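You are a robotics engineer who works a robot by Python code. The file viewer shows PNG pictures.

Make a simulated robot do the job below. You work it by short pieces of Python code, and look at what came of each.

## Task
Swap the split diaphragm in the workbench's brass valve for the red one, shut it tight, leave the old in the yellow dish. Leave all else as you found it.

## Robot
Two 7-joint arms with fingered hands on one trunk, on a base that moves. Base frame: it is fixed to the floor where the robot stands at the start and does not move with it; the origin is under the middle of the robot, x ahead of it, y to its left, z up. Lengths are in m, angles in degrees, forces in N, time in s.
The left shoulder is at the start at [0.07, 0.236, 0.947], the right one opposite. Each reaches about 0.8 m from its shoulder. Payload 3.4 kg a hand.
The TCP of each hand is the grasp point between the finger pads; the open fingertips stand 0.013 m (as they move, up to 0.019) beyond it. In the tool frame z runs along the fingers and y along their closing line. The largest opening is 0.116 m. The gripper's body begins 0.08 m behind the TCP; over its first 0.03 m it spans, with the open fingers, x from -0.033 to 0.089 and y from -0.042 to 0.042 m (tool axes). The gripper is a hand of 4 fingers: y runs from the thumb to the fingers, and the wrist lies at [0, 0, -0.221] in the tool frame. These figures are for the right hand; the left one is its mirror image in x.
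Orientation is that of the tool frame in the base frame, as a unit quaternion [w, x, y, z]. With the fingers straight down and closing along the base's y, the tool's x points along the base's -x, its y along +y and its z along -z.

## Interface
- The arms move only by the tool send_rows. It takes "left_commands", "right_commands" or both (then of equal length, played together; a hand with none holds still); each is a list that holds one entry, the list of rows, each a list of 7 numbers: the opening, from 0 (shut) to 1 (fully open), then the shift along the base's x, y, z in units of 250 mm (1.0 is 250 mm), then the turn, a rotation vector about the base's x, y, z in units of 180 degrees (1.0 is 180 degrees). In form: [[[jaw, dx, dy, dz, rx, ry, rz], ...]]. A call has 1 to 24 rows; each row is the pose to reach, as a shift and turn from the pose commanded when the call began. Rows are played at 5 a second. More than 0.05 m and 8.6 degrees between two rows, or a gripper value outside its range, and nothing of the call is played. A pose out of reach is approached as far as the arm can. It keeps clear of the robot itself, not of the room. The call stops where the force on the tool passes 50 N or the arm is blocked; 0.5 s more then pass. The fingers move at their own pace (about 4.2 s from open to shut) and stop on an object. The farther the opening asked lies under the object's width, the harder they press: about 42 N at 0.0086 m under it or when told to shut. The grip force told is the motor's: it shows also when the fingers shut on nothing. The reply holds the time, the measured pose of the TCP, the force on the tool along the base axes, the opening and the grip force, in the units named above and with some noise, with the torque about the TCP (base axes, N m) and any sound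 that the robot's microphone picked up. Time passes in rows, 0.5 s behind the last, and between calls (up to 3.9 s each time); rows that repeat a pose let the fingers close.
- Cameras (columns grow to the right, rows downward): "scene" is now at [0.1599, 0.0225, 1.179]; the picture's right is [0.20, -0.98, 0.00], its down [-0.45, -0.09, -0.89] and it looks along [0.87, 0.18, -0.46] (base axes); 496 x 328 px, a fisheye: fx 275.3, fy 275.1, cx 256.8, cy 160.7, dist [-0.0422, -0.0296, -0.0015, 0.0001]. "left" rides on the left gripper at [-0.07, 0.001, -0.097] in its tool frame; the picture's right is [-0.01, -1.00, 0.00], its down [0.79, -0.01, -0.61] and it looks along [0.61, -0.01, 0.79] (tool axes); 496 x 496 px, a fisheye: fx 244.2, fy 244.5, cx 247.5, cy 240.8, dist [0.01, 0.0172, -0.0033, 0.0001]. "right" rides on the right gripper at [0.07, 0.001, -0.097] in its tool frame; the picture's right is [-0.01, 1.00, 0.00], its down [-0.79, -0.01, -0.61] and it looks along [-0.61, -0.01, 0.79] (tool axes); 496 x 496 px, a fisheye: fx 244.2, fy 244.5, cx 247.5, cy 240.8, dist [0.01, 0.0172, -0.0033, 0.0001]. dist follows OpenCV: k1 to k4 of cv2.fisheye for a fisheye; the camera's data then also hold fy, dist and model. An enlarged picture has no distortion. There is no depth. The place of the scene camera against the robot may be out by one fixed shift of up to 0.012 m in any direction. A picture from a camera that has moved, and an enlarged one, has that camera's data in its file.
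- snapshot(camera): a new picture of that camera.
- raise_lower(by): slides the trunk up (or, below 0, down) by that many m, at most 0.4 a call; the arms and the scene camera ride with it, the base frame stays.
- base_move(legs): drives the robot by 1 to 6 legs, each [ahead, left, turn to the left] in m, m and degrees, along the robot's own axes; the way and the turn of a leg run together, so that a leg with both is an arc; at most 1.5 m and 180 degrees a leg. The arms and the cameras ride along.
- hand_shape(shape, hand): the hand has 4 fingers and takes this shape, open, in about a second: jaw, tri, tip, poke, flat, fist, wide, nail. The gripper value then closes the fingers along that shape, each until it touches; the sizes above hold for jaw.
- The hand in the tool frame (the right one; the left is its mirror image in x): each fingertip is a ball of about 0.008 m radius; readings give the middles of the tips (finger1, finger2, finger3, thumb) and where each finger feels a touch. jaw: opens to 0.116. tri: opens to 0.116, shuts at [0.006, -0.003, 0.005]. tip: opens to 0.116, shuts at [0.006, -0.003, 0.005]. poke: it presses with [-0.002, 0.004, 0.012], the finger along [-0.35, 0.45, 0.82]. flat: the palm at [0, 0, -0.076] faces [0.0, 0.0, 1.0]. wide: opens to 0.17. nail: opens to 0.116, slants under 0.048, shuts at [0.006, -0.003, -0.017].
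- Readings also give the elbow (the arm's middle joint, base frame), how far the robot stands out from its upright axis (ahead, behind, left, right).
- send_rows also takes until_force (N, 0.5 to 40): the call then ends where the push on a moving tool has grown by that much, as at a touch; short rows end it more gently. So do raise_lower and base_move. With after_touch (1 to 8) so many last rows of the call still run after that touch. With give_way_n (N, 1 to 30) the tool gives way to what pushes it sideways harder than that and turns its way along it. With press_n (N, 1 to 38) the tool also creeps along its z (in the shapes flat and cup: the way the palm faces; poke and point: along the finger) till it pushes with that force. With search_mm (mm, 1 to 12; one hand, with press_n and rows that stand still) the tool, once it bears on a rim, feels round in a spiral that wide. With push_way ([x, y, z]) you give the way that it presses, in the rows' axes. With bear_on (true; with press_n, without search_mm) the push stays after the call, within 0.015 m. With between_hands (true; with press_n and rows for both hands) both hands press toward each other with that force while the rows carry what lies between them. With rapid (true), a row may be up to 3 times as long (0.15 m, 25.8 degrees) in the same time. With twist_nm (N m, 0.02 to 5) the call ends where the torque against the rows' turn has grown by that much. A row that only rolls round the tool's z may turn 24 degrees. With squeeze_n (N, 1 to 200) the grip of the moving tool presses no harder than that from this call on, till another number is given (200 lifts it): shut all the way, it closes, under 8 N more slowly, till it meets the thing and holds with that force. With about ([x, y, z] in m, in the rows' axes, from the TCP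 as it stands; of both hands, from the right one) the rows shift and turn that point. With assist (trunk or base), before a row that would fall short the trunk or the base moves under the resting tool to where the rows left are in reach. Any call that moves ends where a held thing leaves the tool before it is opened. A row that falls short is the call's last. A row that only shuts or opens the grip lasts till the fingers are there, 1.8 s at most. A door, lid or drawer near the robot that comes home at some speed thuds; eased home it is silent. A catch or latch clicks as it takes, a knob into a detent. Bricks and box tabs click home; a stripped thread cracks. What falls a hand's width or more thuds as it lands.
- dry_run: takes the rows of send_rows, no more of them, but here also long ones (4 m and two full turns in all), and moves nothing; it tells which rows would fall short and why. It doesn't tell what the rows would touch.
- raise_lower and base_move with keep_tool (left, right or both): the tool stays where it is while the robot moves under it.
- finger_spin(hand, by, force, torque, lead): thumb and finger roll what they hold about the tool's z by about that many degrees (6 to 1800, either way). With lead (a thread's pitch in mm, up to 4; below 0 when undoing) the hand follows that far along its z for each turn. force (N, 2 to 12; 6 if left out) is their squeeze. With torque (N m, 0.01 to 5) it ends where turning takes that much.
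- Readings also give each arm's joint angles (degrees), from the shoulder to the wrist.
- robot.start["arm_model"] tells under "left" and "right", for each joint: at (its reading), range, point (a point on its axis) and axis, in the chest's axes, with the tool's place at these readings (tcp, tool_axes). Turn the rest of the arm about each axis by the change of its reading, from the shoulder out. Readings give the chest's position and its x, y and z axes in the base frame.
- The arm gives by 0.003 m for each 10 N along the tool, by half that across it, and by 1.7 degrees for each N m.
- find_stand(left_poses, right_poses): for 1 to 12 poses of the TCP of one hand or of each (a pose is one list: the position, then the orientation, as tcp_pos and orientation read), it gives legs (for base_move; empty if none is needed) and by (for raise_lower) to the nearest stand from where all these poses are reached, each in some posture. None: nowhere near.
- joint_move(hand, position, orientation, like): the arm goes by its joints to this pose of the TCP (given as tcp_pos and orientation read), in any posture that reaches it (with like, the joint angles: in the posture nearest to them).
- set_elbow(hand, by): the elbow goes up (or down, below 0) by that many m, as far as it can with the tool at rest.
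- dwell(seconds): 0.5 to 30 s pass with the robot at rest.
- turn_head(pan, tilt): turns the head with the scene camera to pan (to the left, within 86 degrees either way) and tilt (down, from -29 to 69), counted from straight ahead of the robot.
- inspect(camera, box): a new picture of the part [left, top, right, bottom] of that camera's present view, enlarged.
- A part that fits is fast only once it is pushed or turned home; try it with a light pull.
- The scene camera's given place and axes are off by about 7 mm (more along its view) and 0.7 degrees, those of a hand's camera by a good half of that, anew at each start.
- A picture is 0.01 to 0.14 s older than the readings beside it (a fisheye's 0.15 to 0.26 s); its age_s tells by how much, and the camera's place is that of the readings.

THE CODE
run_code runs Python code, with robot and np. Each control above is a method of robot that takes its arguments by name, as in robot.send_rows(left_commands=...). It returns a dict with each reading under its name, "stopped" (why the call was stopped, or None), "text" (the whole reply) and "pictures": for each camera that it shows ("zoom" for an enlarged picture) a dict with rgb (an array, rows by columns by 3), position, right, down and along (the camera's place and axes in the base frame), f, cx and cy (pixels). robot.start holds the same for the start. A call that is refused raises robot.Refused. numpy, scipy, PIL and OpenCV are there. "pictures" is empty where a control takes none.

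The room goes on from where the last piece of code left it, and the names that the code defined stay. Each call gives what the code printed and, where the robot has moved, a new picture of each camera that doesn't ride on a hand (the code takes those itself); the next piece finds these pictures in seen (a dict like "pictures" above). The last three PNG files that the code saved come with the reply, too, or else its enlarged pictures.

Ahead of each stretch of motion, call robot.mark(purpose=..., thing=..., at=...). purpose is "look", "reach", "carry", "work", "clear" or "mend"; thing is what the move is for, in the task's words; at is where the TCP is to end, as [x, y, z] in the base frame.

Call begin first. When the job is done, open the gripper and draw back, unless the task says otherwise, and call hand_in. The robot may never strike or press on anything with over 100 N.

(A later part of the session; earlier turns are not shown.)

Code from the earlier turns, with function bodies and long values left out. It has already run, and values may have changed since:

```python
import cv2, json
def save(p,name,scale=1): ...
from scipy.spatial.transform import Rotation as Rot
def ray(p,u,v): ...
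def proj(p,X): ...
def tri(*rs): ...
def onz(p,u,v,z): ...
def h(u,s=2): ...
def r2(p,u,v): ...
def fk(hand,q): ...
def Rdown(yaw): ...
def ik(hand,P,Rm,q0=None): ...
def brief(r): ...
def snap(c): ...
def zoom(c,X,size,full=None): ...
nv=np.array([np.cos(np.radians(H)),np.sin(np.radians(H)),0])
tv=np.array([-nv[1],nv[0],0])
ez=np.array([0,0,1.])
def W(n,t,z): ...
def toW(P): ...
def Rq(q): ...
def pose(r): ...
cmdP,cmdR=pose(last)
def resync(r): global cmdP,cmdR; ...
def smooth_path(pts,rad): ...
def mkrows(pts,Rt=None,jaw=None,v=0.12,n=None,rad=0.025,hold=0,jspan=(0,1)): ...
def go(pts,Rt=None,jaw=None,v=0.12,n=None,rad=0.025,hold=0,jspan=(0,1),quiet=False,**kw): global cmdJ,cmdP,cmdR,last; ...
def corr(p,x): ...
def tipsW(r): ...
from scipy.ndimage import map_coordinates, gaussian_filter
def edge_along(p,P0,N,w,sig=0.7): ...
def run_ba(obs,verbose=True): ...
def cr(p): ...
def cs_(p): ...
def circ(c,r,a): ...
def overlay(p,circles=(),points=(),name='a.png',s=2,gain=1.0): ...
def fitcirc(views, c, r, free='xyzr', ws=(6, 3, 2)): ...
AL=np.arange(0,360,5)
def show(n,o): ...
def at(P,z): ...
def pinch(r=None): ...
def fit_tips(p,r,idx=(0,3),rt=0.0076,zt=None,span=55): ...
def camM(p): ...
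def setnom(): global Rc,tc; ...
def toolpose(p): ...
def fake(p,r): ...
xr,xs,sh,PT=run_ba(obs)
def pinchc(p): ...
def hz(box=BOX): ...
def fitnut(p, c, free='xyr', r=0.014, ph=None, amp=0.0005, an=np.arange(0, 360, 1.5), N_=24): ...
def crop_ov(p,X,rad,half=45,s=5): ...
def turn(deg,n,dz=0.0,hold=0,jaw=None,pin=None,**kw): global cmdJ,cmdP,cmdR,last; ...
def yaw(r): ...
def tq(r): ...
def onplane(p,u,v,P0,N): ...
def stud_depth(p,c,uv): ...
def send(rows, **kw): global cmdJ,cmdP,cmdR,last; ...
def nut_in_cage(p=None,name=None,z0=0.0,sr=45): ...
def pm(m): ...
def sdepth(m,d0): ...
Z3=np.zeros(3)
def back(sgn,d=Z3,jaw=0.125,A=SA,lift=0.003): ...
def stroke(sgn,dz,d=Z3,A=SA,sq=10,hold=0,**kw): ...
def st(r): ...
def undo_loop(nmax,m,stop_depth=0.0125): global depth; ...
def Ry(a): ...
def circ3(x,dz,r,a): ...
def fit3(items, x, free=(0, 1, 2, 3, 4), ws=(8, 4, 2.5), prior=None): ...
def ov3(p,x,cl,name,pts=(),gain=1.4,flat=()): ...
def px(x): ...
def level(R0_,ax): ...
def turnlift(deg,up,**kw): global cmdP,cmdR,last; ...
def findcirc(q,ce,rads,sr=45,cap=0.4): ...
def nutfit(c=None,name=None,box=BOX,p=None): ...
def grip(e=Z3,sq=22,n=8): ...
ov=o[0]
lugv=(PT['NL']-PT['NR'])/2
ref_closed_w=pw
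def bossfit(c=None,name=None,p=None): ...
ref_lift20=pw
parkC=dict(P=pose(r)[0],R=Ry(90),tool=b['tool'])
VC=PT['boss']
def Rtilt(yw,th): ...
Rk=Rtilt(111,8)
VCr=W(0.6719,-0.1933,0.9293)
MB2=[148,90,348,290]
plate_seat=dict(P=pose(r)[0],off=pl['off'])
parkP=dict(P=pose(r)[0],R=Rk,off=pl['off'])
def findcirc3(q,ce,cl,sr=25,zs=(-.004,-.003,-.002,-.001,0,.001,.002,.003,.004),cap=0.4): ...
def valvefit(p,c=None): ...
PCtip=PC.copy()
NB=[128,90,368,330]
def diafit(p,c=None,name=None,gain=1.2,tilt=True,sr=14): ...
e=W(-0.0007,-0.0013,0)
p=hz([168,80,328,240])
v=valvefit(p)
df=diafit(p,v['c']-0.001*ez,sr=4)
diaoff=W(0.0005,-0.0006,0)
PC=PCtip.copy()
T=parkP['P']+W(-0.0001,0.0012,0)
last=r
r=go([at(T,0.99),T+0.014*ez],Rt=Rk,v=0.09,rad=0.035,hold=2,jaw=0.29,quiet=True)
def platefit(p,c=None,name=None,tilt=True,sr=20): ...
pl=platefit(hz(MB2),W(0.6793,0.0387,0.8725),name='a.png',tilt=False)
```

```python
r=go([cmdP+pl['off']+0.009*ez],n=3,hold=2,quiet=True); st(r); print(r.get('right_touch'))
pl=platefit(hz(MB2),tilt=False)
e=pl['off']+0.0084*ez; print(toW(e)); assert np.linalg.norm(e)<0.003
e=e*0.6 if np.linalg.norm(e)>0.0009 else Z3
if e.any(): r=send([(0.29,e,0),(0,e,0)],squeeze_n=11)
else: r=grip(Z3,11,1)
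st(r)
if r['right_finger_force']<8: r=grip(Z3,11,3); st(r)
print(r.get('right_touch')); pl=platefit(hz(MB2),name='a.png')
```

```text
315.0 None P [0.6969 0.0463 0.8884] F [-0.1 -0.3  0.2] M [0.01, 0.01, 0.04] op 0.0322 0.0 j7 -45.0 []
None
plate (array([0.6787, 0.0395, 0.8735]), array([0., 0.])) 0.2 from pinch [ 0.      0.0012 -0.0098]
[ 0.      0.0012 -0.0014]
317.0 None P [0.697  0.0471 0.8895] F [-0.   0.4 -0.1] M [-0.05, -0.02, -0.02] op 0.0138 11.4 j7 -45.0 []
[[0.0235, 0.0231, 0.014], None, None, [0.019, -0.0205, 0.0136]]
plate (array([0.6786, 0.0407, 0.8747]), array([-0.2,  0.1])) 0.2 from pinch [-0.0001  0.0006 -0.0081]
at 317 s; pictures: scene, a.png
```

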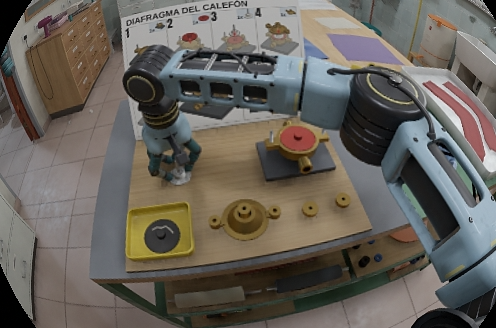

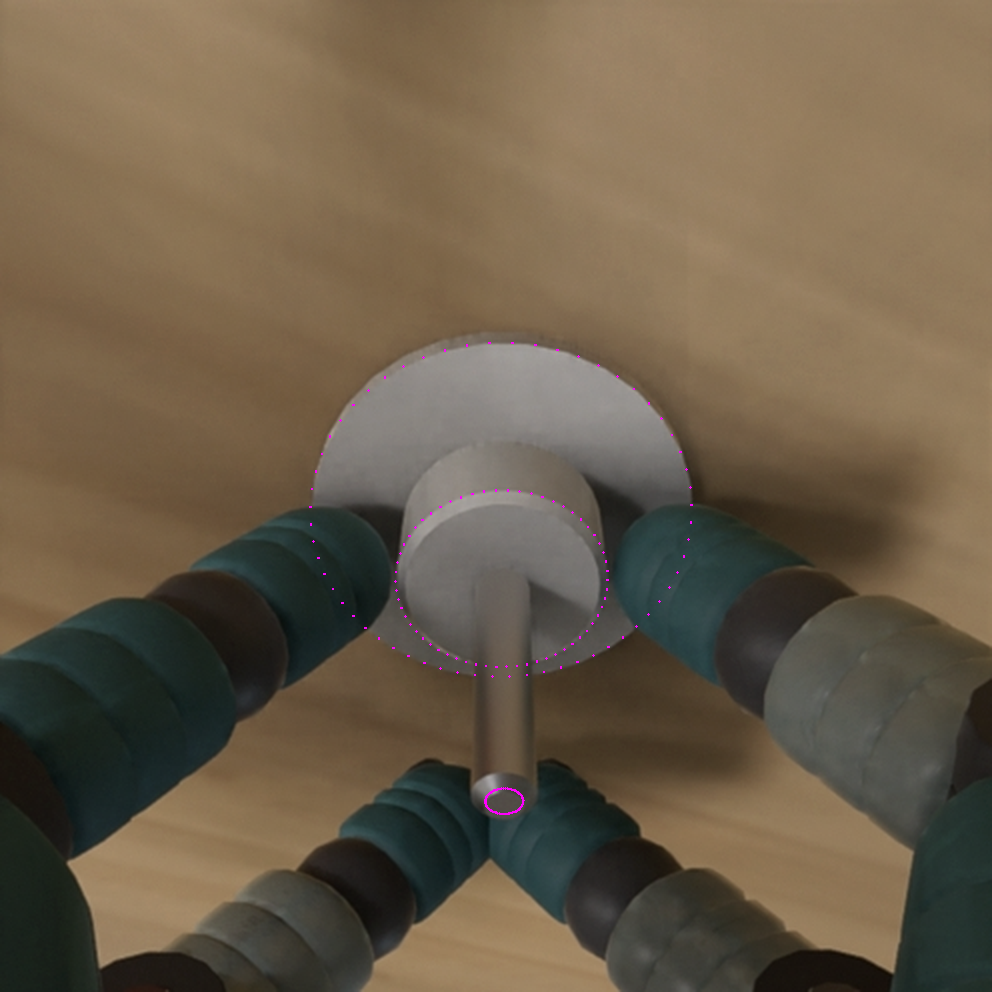

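```python
e=0.0013*ez
r=send([(0.265,Z3,0),(0.265,e,0),(0.265,e,0),(0.265,e,0)]); st(r); print(r.get('right_touch'))
pl=platefit(hz(MB2),tilt=False)
r=grip(Z3,11,1); st(r)
if r['right_finger_force']<8: r=grip(Z3,11,3); st(r)
print(r.get('right_touch'),r['right_fingertips']); pl=platefit(hz(MB2),name='a.png')
```

```text
318.6 None P [0.6953 0.0454 0.8891] F [-0.5  0.4  0.3] M [0.01, 0.01, 0.0] op 0.0313 0.0 j7 -44.9 []
None
plate (array([0.6796, 0.0389, 0.874 ]), array([0., 0.])) 0.19 from pinch [ 0.0007  0.0005 -0.0092]
320.4 None P [0.6953 0.0454 0.889 ] F [ 0.  -0.1  0.2] M [0.0, -0.04, 0.01] op 0.013 11.2 j7 -44.9 []
[[0.0196, 0.011, 0.004], None, None, [0.0182, -0.0122, 0.0036]] [[0.0195, 0.0166, 0.0045], [-0.0192, 0.0062, 0.0042], [-0.0183, -0.0064, 0.0041], [0.0178, -0.0172, 0.0031]]
plate (array([0.6801, 0.0381, 0.8735]), array([0.2, 0. ])) 0.19 from pinch [ 0.0012 -0.0004 -0.0096]
at 320 s; pictures: scene, a.png
```

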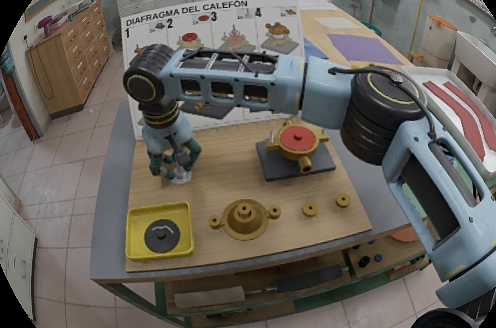

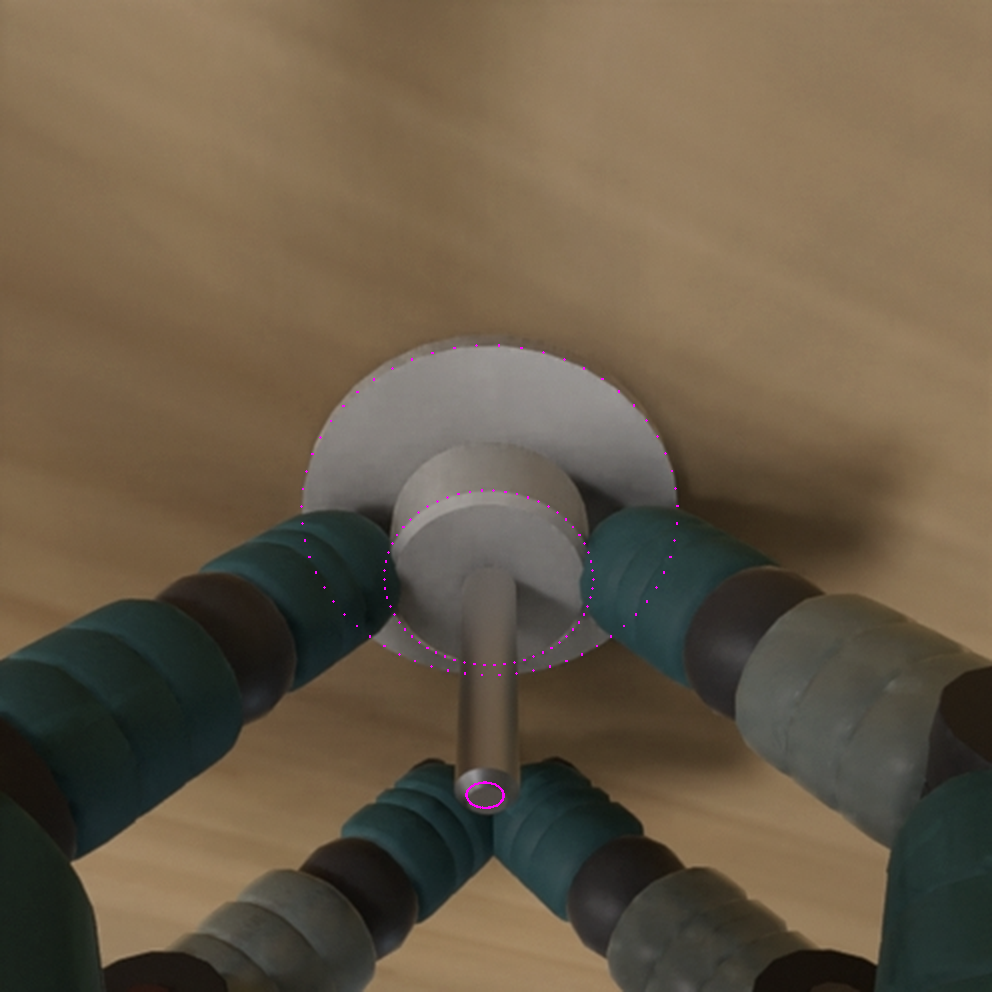

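```python
T=plate_seat['P']+plate_seat['off']-pl['off']+diaoff-W(-0.0003,0.0008,0)
robot.mark(purpose='carry',thing='plate with pin of the brass valve',at=list(T))
resync(last)
r=go([cmdP+0.012*ez],n=4,quiet=True); st(r); pl=platefit(hz(MB2))
assert not r['stopped'] and r['right_finger_force']>6 and pl['off'][2]>-0.011
r=go([at(cmdP,1.0),at(T,1.0),T+0.0145*ez],Rt=Rk,v=0.09,rad=0.025,hold=2,quiet=True); st(r); print(r.get('right_touch'))
p=hz(MB2); v=valvefit(p); pl=platefit(p); q=v['q']
o5=show('dia',fitcirc([(q,AL)],v['c']+diaoff-0.001*ez,0.0332,'xy',ws=(3,2)))
print('plate-dia',toW(pl['x'][:3]-o5[0]))
ov3(q,pl['x'],[(0,.0229),(.011,.012),(.0442,.0017)],'a.png',flat=[(v['c'],.0405),(o5[0],.0332)],gain=1.1,pts=[v['c']+lugv+0.0272*ez,v['c']-lugv+0.0272*ez]); sv=zoom('scene',at(VCr,0.95),66); save(sv,'b.png',2)
```

```text
321.6 None P [0.6966 0.0465 0.9013] F [-0.4  0.3 -0.1] M [0.0, 0.01, -0.01] op 0.0133 11.2 j7 -45.3 []
plate (array([0.6791, 0.0388, 0.8861]), array([-0.9, -0.2])) 0.2 from pinch [ 0.001  -0.0002 -0.0088]
326.5 None P [ 0.6901 -0.1863  0.9648] F [-0.1  0.  -0.2] M [-0.01, -0.01, 0.02] op 0.0133 10.3 j7 -58.6 []
[[0.019, 0.0114, 0.004], None, None, [0.0182, -0.0117, 0.0037]]
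rim [ 0.6716 -0.1948  0.9324] 0.51 from pinch [-0.0003 -0.0006 -0.027 ]
plate (array([ 0.673 , -0.1945,  0.9507]), array([-0.9, -0.7])) 0.19 from pinch [ 0.0011 -0.0002 -0.0088]
dia [ 0.672  -0.1953  0.9314] r 0.0332 res 0.71 61
plate-dia [0.001  0.0008 0.0193]
at 327 s; pictures: scene, a.png, b.png
```

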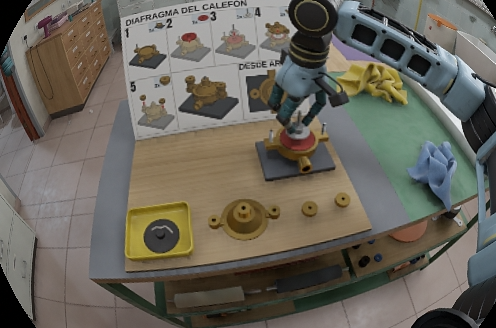

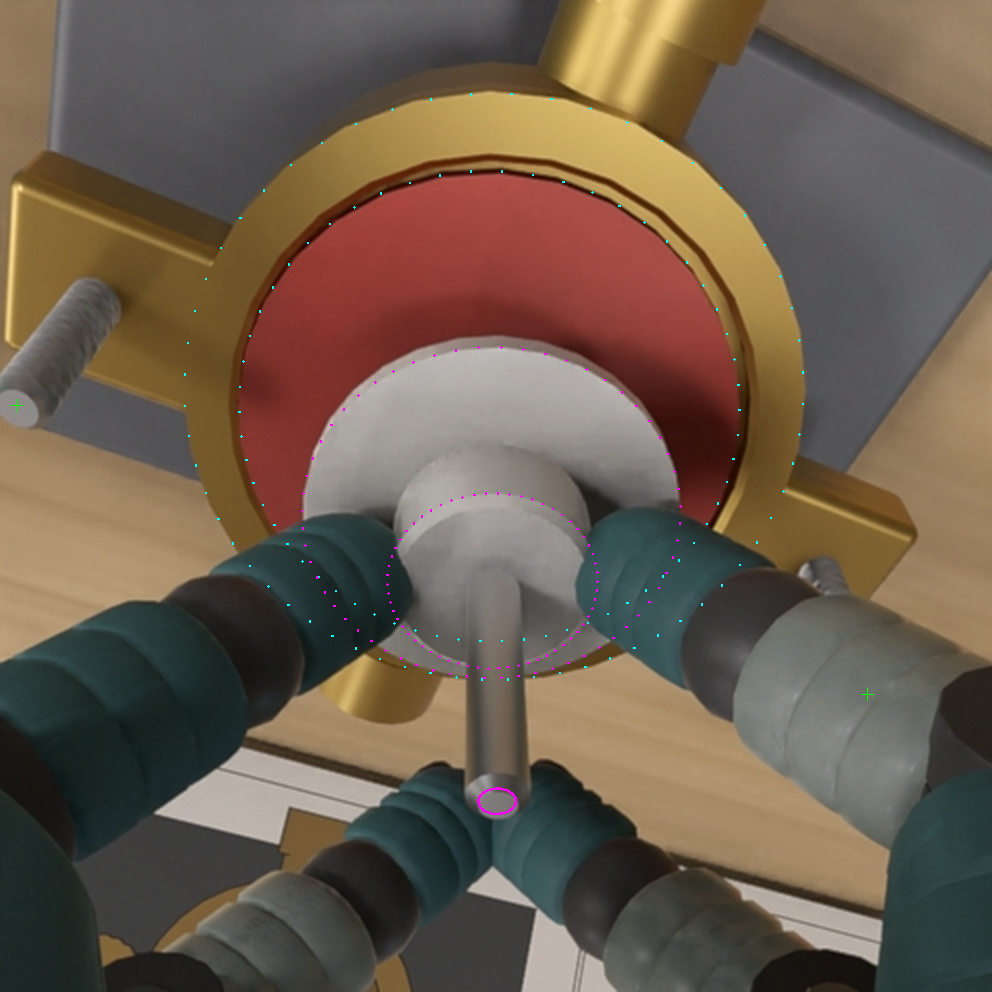

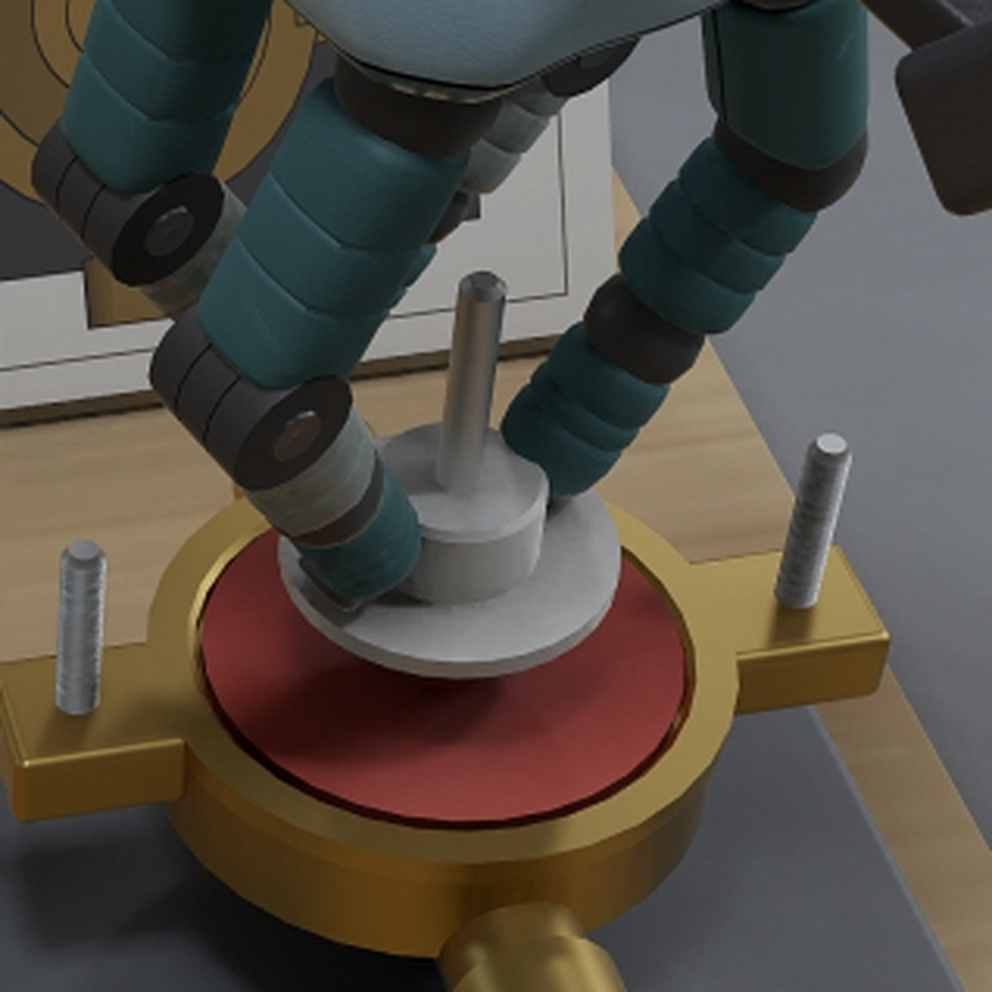

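```python
e=W(-0.001,-0.0007,0)
r=send([(0,e*min(1,z/0.003)-ez*z,0) for z in (0.001,0.003,0.005,0.007,0.0095,0.012,0.0145,0.016,0.0175,0.0175)],until_force=2.5); st(r)
p=hz(MB2); v=valvefit(p); pl=platefit(p); q=v['q']; print('plate-rim',toW(pl['x'][:3]-v['c']))
ov3(q,pl['x'],[(0,.0229),(.011,.012),(.0442,.0017)],'a.png',flat=[(v['c'],.0405)],gain=1.1); sv=zoom('scene',at(VCr,0.945),70)
overlay(cs_(sv),[(at(VC,0.9353),0.02307),(at(VC,0.9328),0.04095)],[PT['pin']],name='b.png')
```

```text
328.7 None P [ 0.6878 -0.1867  0.949 ] F [ 0.3 -0.7  2.5] M [-0.02, 0.05, 0.04] op 0.0135 10.6 j7 -58.2 []
rim [ 0.6711 -0.1957  0.9302] 0.4 from pinch [ 0.0005 -0.0004 -0.0113]
plate (array([ 0.6716, -0.1955,  0.9328]), array([-0.8, -0.4])) 0.14 from pinch [ 0.001  -0.0002 -0.0087]
plate-rim [0.0005 0.0002 0.0026]
at 329 s; pictures: scene, a.png, b.png
```

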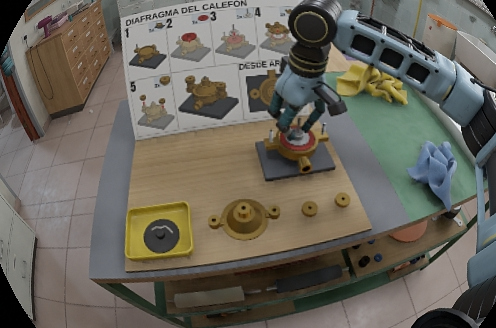

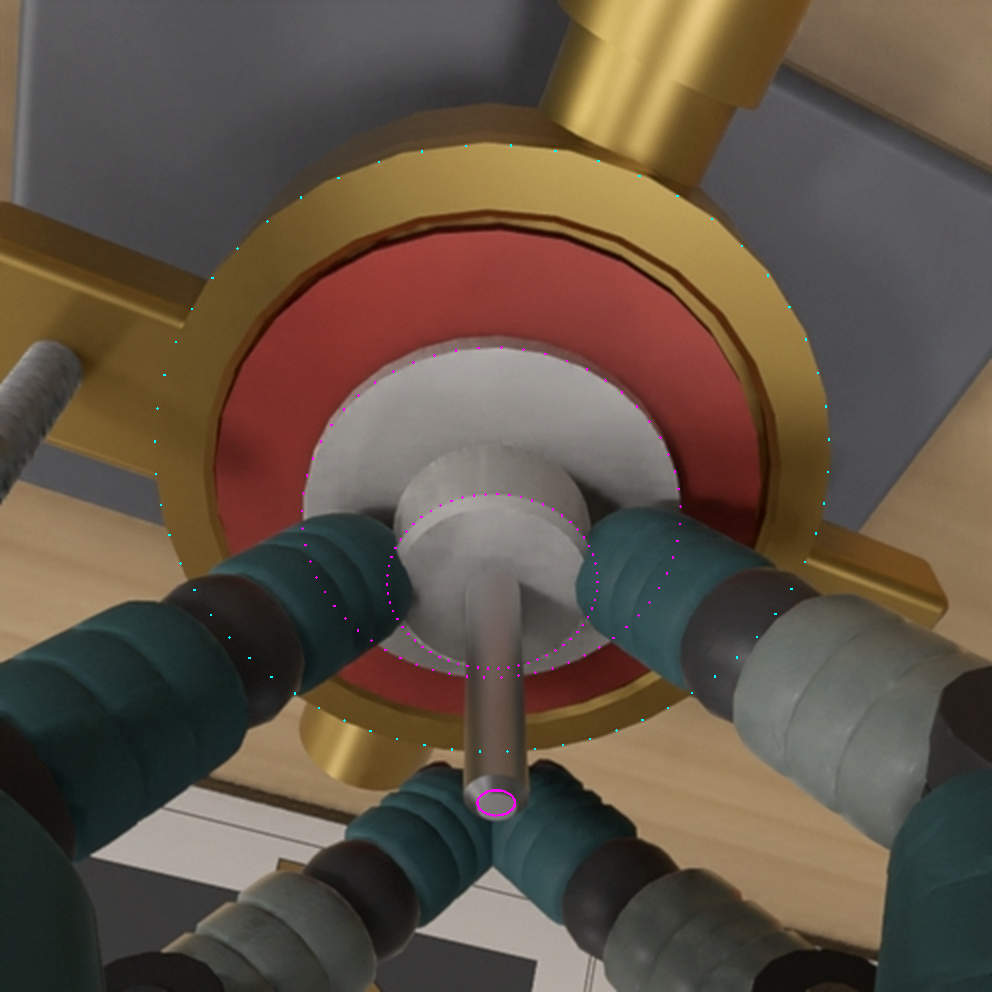

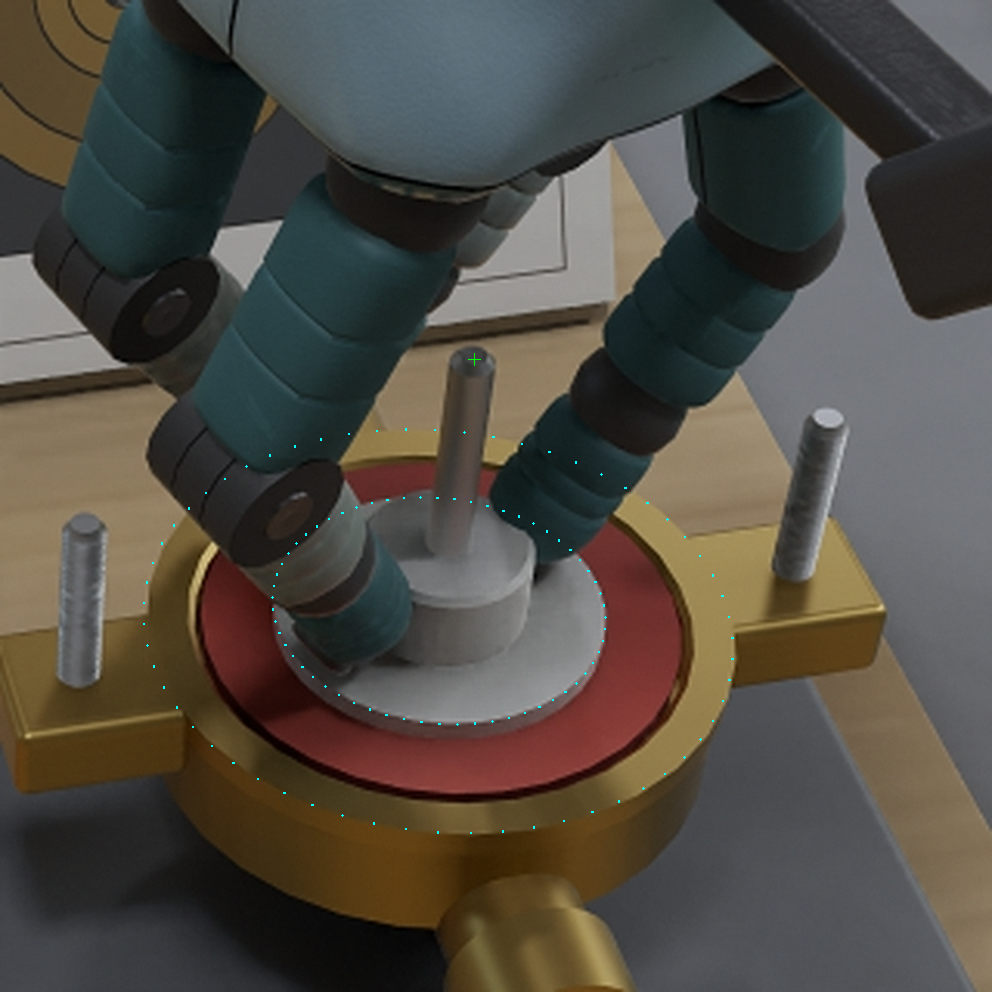

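```python
robot.mark(purpose='clear',thing='plate with pin of the brass valve',at=list(cmdP+0.06*ez))
r=send([(0.29,Z3,0)]); st(r); print(r.get('right_touch'))
p=hz(MB2); v=valvefit(p); pl=platefit(p); pinoff=pl['x'][:3]-v['c']; print('plate-rim',toW(pinoff))
assert r['right_opening']>0.031 and abs(pinoff[2]-0.0025)<0.001
resync(last)
BOSST=np.array([0.0198,-0.0003,-0.003])
T=parkC['P']+Ry(90)@(parkC['tool']-BOSST)
robot.mark(purpose='reach',thing='cover of the brass valve',at=list(T))
r=go([at(cmdP,1.025),at(T,1.0),T+0.012*ez],Rt=Ry(90),v=0.1,rad=0.03,hold=2,quiet=True); st(r)
def coverfit(p,c=None,name=None,tilt=True,sr=15,flat=(),pts=()):
    q=cr(p);P,Rm=toolpose(p)
    c=findcirc3(q,P+Rm@BOSST if c is None else c,[(0,0.011),(0,0.0036),(-0.016,0.018),(-0.0337,0.0405),(-0.0337,0.0305)],sr=sr)
    x,e=fit3([(q,0,0.011,np.arange(90,270,3)),(q,0,0.0036,AL),(q,-0.016,0.018,np.arange(100,260,3)),(q,-0.0337,0.0405,np.r_[np.arange(-40,40,2),np.arange(105,255,2)]),(q,-0.0337,0.0305,np.arange(100,260,3))],np.r_[c,0,0],free=(0,1,2,3,4) if tilt else (0,1,2),ws=(4,3,2))
    print('cover',px(x),e,'tool',Rm.T@(x[:3]-P))
    if name: ov3(q,x,[(0,.011),(0,.0036),(-.016,.018),(-.0337,.0405),(-.0337,.0305)],name,gain=1.1,flat=flat,pts=pts)
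    return dict(x=x,P=P,Rm=Rm,q=q,p=p,tool=Rm.T@(x[:3]-P))
cf=coverfit(hz(MB2),W(0.5567,-0.068,0.9074),name='a.png',tilt=False,sr=20)
sv=zoom('scene',at(VCr,0.945),70)
overlay(cs_(sv),[(at(VC,0.9353),0.02307),(at(VC,0.9328),0.04095)],[PT['pin']],name='b.png')
```

```text
329.9 None P [ 0.688  -0.1868  0.9472] F [ 0.  -0.2  0.8] M [0.02, 0.0, 0.01] op 0.0348 0.0 j7 -58.1 []
None
rim [ 0.6706 -0.1949  0.932 ] 0.39 from pinch [ 0.0004 -0.0008 -0.0098]
plate (array([ 0.6711, -0.1946,  0.9343]), array([0., 0.])) 0.11 from pinch [ 0.0009 -0.0005 -0.0076]
plate-rim [0.0004 0.0003 0.0022]
333.6 None P [ 0.5763 -0.0654  0.9161] F [ 0.1  0.4 -0.4] M [0.03, 0.01, -0.02] op 0.0348 0.1 j7 -10.6 []
cover (array([ 0.5557, -0.0668,  0.9077]), array([0., 0.])) 0.3 tool [ 0.0197 -0.0018  0.0093]
at 334 s; pictures: scene, a.png, b.png
```

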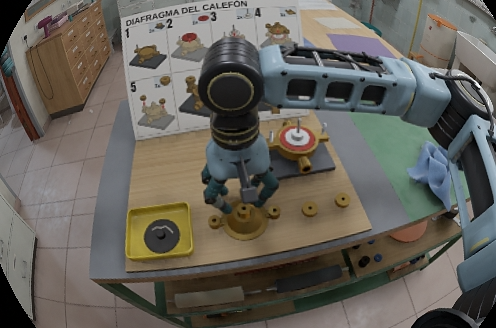

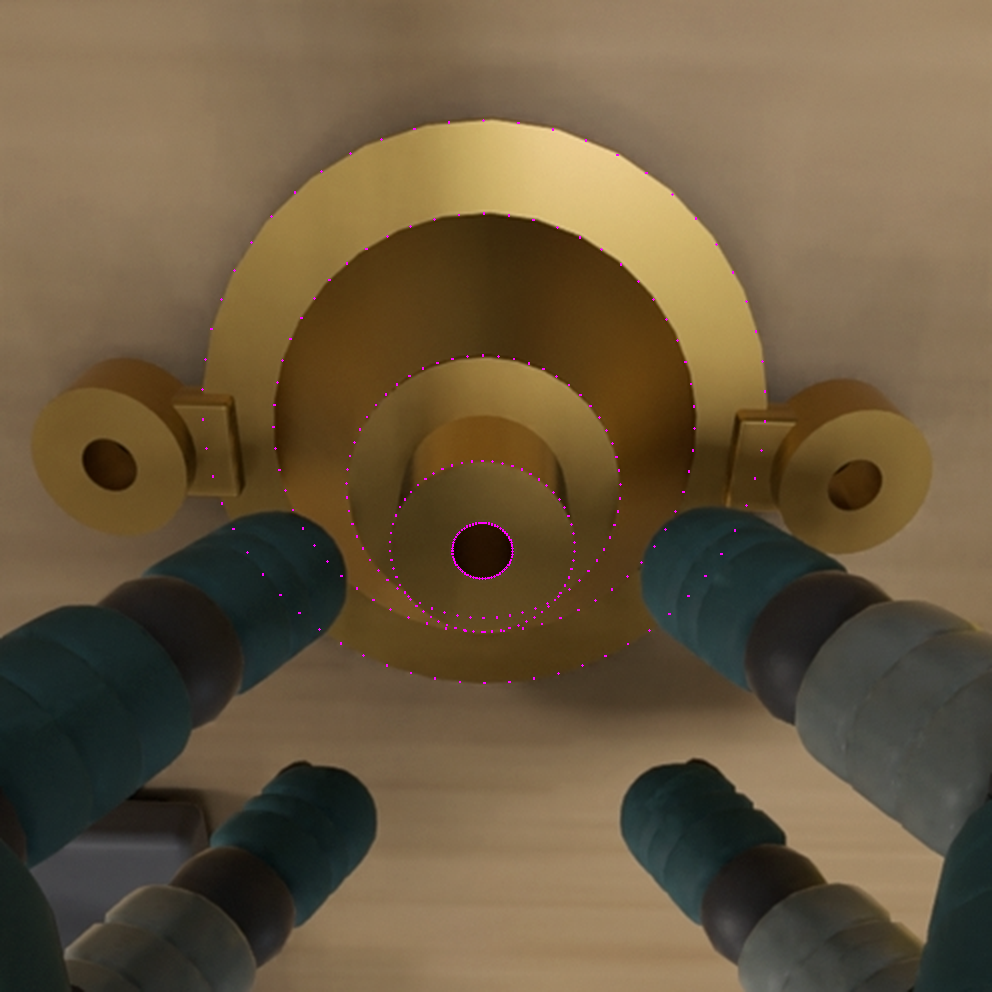

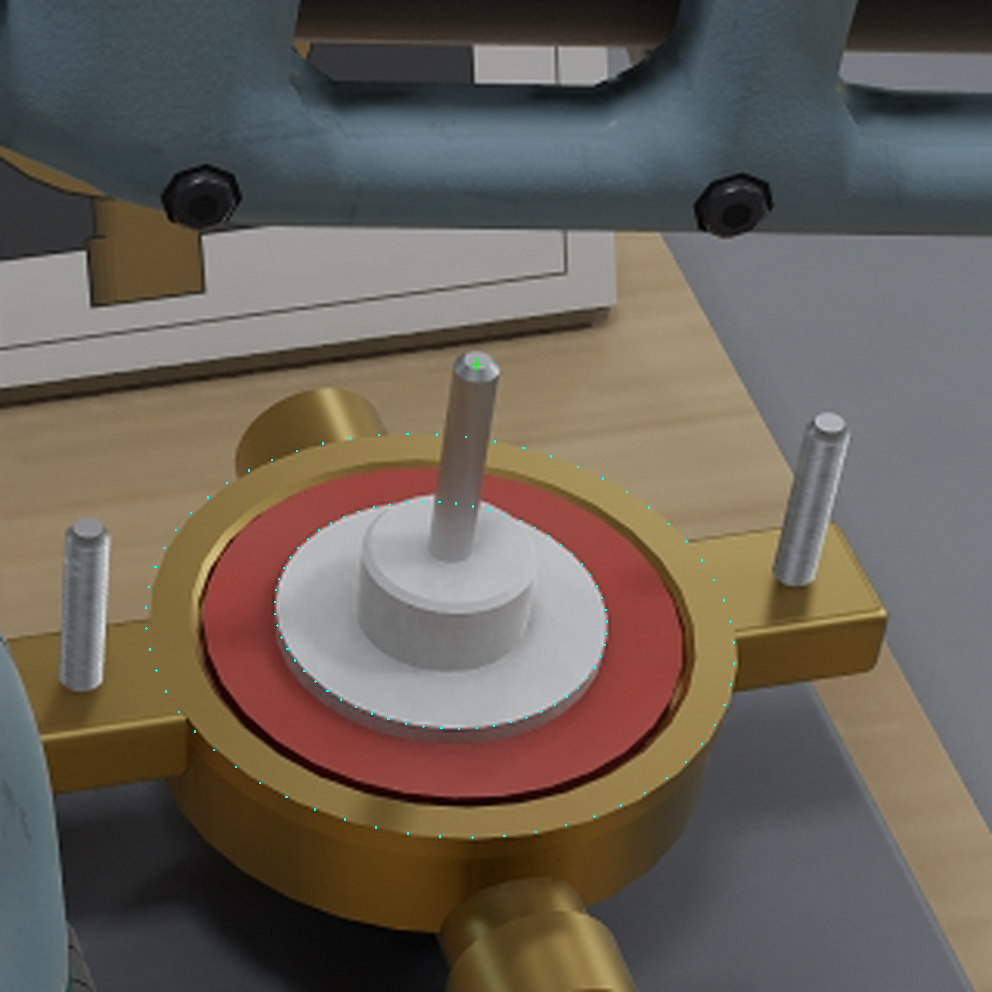

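```python
BOSST=np.array([0.0200,-0.0003,-0.0027])
r=go([cmdP+cf['Rm']@(cf['tool']-BOSST)],n=3,hold=3,quiet=True); st(r); print(r.get('right_touch'))
cf=coverfit(hz(MB2),tilt=False)
e=cf['Rm']@(cf['tool']-BOSST); print(toW(e)); assert np.linalg.norm(e)<0.003
if np.linalg.norm(e)>0.0014:
    r=send([(0.29,e*0.6,0)]*3); cf=coverfit(hz(MB2),tilt=False)
r=grip(Z3,32,1); st(r)
for k in range(3):
    if r['right_finger_force']<29: r=grip(Z3,32,3); st(r)
print(r.get('right_touch'),r['right_fingertips']); cf=coverfit(hz(MB2),name='a.png')
```

```text
334.9 None P [ 0.5755 -0.0661  0.9046] F [ 0.   0.  -0.2] M [-0.02, 0.0, 0.02] op 0.0348 0.2 j7 -10.7 []
None
cover (array([ 0.5553, -0.0676,  0.9097]), array([0., 0.])) 0.3 tool [ 0.0199 -0.0003 -0.0046]
[ 0.0001 -0.      0.0019]
cover (array([ 0.5561, -0.069 ,  0.9098]), array([0., 0.])) 0.3 tool [ 0.0202 -0.0003 -0.0039]
338.2 stopped in row 1 (right hand): the held thing left the tool; the commanded pose is now the measured one P [ 0.5776 -0.0662  0.9054] F [0.3 0.  0.2] M [0.01, 0.02, 0.0] op 0.0063 0.1 j7 -10.9 []
339.6 None P [ 0.5776 -0.0662  0.9054] F [ 0.1  0.  -0.2] M [0.02, 0.0, -0.01] op 0.0 2.5 j7 -10.9 []
340.8 None P [ 0.5776 -0.0662  0.9054] F [-0.2  0.  -0.1] M [-0.01, 0.0, -0.01] op 0.0018 2.8 j7 -10.9 []
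342.1 None P [ 0.5776 -0.0662  0.9053] F [-0.2  0.2  0.3] M [0.02, -0.01, 0.03] op 0.0032 2.5 j7 -10.9 []
None [[0.0189, 0.0052, 0.003], [-0.0185, 0.0043, 0.0018], [-0.0196, -0.0048, 0.0024], [0.0181, -0.0059, 0.0026]]
cover (array([ 0.5535, -0.0688,  0.9121]), array([-1.3,  1.9])) 0.8 tool [ 0.0228 -0.0002 -0.0063]
at 342 s; pictures: scene, a.png
```

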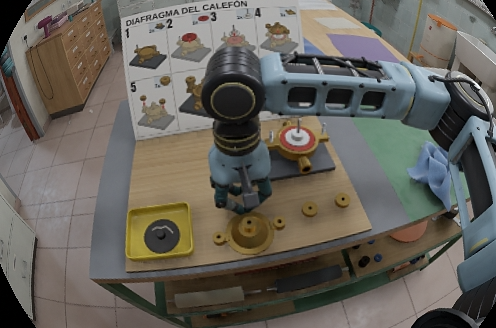

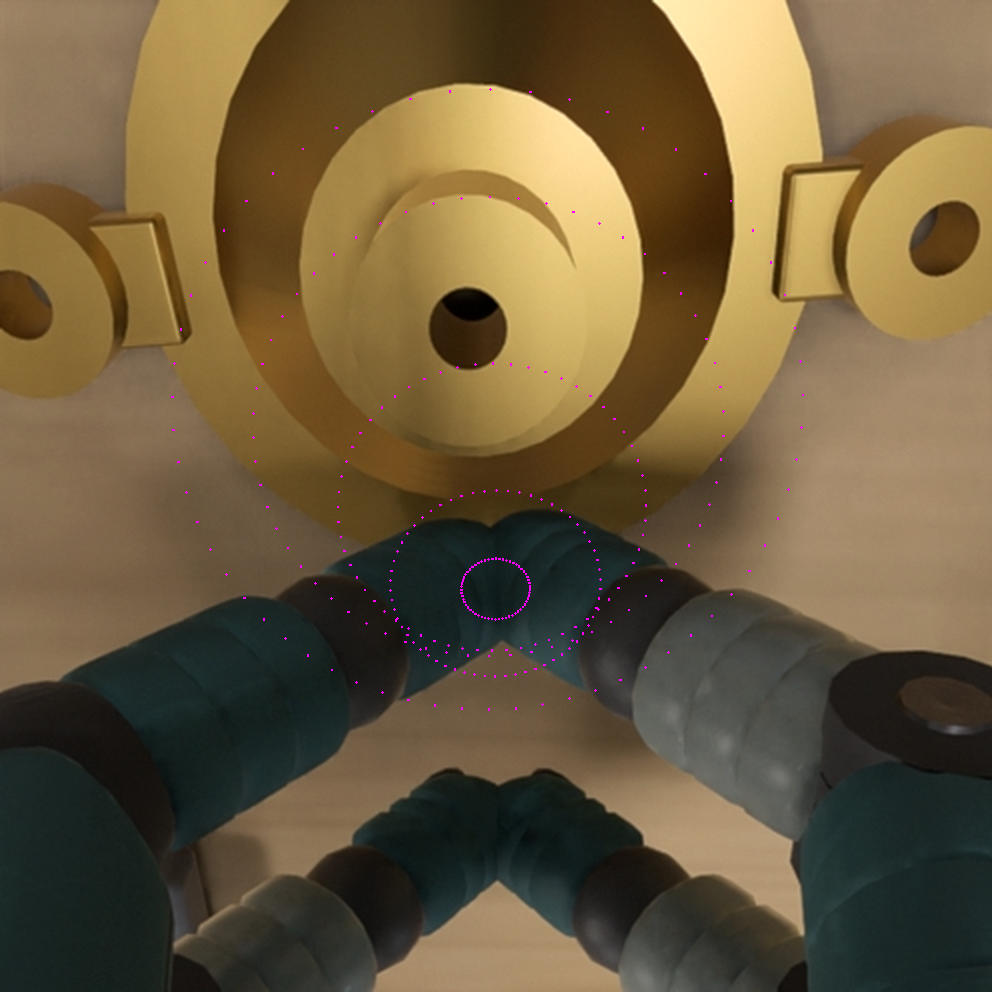

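```python
p=hz([108,20,388,300]); q=cr(p)
c0=onz(cf['q'],h(468),h(328),0.9095)
cf=coverfit(p,c0,tilt=False,sr=8)
def lugyaw(cf,y0,rng=12):
    q=cf['q'];x=cf['x']; Rn_=Rot.from_rotvec(x[3]*nv+x[4]*tv).as_matrix()
    g=np.log(cv2.GaussianBlur(np.array(q['rgb']).astype(np.float32),(0,0),1.0).sum(2)+20)
    gx=cv2.Sobel(g,cv2.CV_32F,1,0);gy=cv2.Sobel(g,cv2.CV_32F,0,1); a=np.arange(0,360,6.); ys=y0+np.arange(-rng,rng+.01,0.05); sc=[]
    def cen(y,s): return x[:3]+Rn_@(s*0.052*(np.cos(np.radians(y))*tv-np.sin(np.radians(y))*nv)-0.023*ez)
    for y in ys:
        t=0
        for s in (1,-1):
            for r_ in (0.0036,0.0105):
                xx=np.r_[cen(y,s),x[3:]];E=proj(q,circ3(xx,0,r_,a));T_=proj(q,circ3(xx,0,r_,a+1))-E;N=np.c_[T_[:,1],-T_[:,0]];N/=np.linalg.norm(N,axis=1)[:,None]
                t+=np.minimum(abs(map_coordinates(gx,[E[:,1],E[:,0]],order=1)*N[:,0]+map_coordinates(gy,[E[:,1],E[:,0]],order=1)*N[:,1]),1.5).mean()
        sc.append(t)
    y=ys[np.argmax(sc)]; return y,[cen(y,1),cen(y,-1)]
ly,lc=lugyaw(cf,5); print('lug yaw',ly)
ov3(q,cf['x'],[(0,.011),(0,.0036),(-.016,.018),(-.0337,.0405)],'a.png',gain=1,flat=[(lc[0],.0036),(lc[1],.0036),(lc[0],.0105),(lc[1],.0105)])
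cf0=coverfit(ref_closed_w,ov,tilt=False); print('seated yaw',lugyaw(cf0,0,4)[0])
cf1=coverfit(ref_lift20,toolpose(ref_lift20)[0]+toolpose(ref_lift20)[1]@np.array([0.022,0,-0.004])); print(lugyaw(cf1,0,4)[0])
save(zoom('scene',cf['x'][:3]-0.02*ez,110),'b.png',2)
```

```text
cover (array([ 0.5285, -0.0716,  0.909 ]), array([0., 0.])) 0.21 tool [ 0.0478 -0.0028 -0.0032]
lug yaw 4.000000000000156
cover (array([ 0.6718, -0.1935,  0.9672]), array([0., 0.])) 0.23 tool [0.0186 0.     0.0231]
seated yaw -1.6000000000000085
cover (array([ 0.6711, -0.195 ,  0.9885]), array([-0.3, -1.3])) 0.2 tool [ 0.022  -0.0001 -0.0047]
-1.0500000000000105
at 342 s; pictures: a.png, b.png
```

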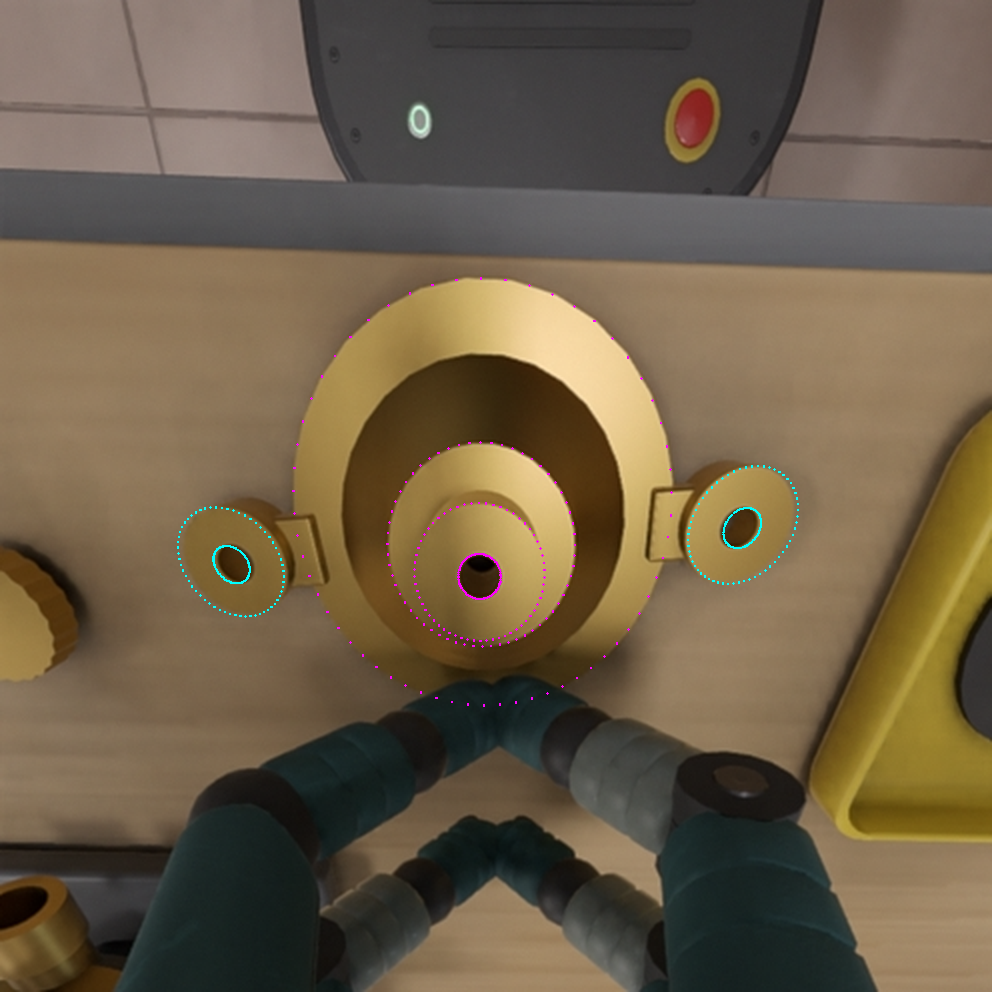

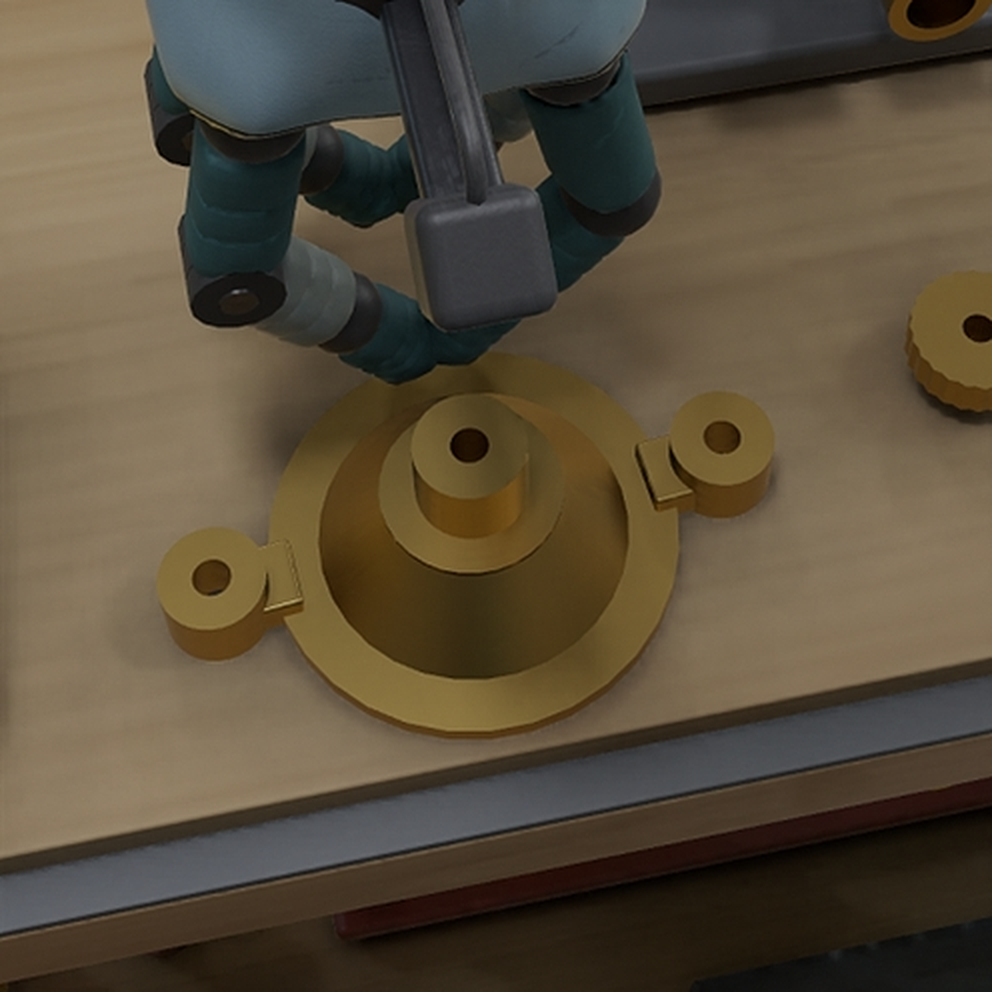

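```python
BOSST=np.array([0.0191,-0.0003,-0.001])
resync(last); Rc_=Ry(95)
T=cmdP+cf['x'][:3]-(cf['P']+Rc_@BOSST)
robot.mark(purpose='mend',thing='cover of the brass valve',at=list(T))
r=send([(0.3,0.003*ez*min(1,i/2),0) for i in range(1,7)]); st(r)
while r['right_opening']<0.032: r=send([(0.3,Z3,0)]*2); st(r)
r=go([T],Rt=Rc_,n=5,hold=3,quiet=True); st(r); print(r.get('right_touch'))
cf=coverfit(hz(MB2),tilt=False,name='a.png')
e=cf['Rm']@(cf['tool']-BOSST); print(toW(e))
```

```text
343.8 None P [ 0.5763 -0.0649  0.9099] F [-0.  0. -0.] M [0.0, -0.02, 0.0] op 0.0368 0.0 j7 -10.8 []
346.0 None P [ 0.5471 -0.0686  0.9076] F [-0.3  0.  -0. ] M [-0.03, 0.05, 0.01] op 0.0366 0.0 j7 -10.6 []
None
cover (array([ 0.5291, -0.0712,  0.9094]), array([0., 0.])) 0.29 tool [ 0.0193 -0.0005 -0.0008]
[-0.0002 -0.0002 -0.0002]
at 346 s; pictures: scene, a.png
```

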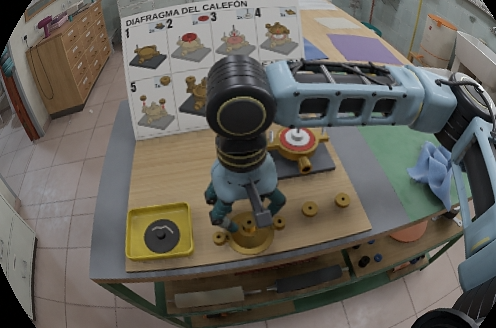

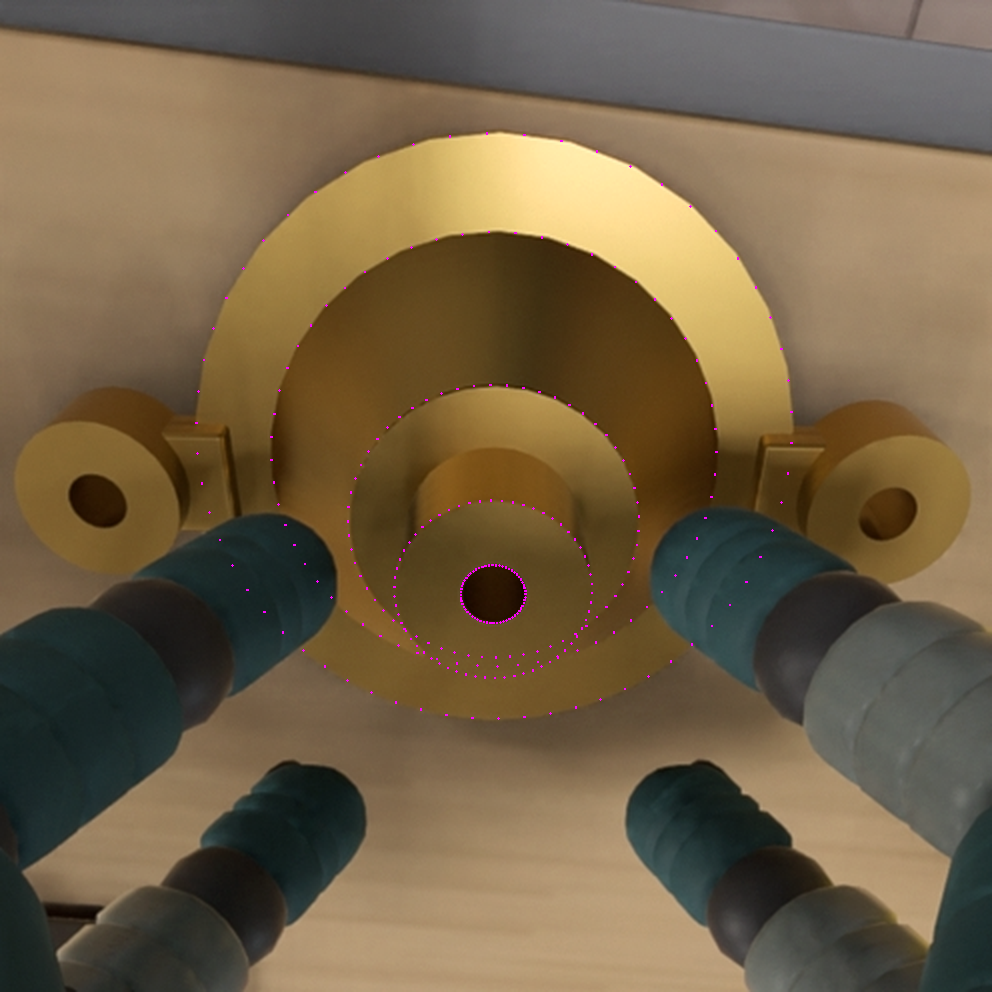

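```python
r=grip(Z3,9,1); st(r)
if r['right_finger_force']<7 and not r['stopped']: r=grip(Z3,9,3); st(r)
print(r.get('right_touch'),r['right_fingertips']); cf=coverfit(hz(MB2))
tch=r.get('right_touch')
ok=tch and tch[0] and tch[3] and max(tch[0][2],tch[3][2])<0.007 and abs(cf['tool'][0]-0.0193)<0.0012
if ok:
    r=grip(Z3,20,2); st(r); cf=coverfit(hz(MB2))
    if abs(cf['tool'][0]-0.0193)<0.0013:
        r=grip(Z3,30,2); st(r); print(r.get('right_touch'),r['right_fingertips'])
cf=coverfit(hz(MB2),name='a.png')
```

```text
348.3 None P [ 0.5468 -0.0686  0.9071] F [0.  0.2 0. ] M [-0.03, 0.0, 0.0] op 0.0127 9.0 j7 -10.5 []
[[0.0175, 0.0112, 0.0035], None, None, [0.0172, -0.0111, 0.0036]] [[0.0185, 0.0175, 0.0032], [-0.0193, 0.0044, 0.0044], [-0.0192, -0.0054, 0.0059], [0.0191, -0.0165, 0.0039]]
cover (array([ 0.5292, -0.0709,  0.9094]), array([-0., -0.])) 0.21 tool [ 0.019  -0.0002 -0.0013]
349.3 None P [ 0.547  -0.0688  0.9074] F [-0.5  0.3  0. ] M [0.0, -0.01, 0.01] op 0.0112 9.5 j7 -10.6 []
cover (array([ 0.531 , -0.0713,  0.91  ]), array([-0., -0.])) 0.22 tool [ 0.0173 -0.0006 -0.0016]
cover (array([ 0.531 , -0.0713,  0.91  ]), array([-0., -0.])) 0.29 tool [ 0.0173 -0.0006 -0.0016]
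at 349 s; pictures: scene, a.png
```

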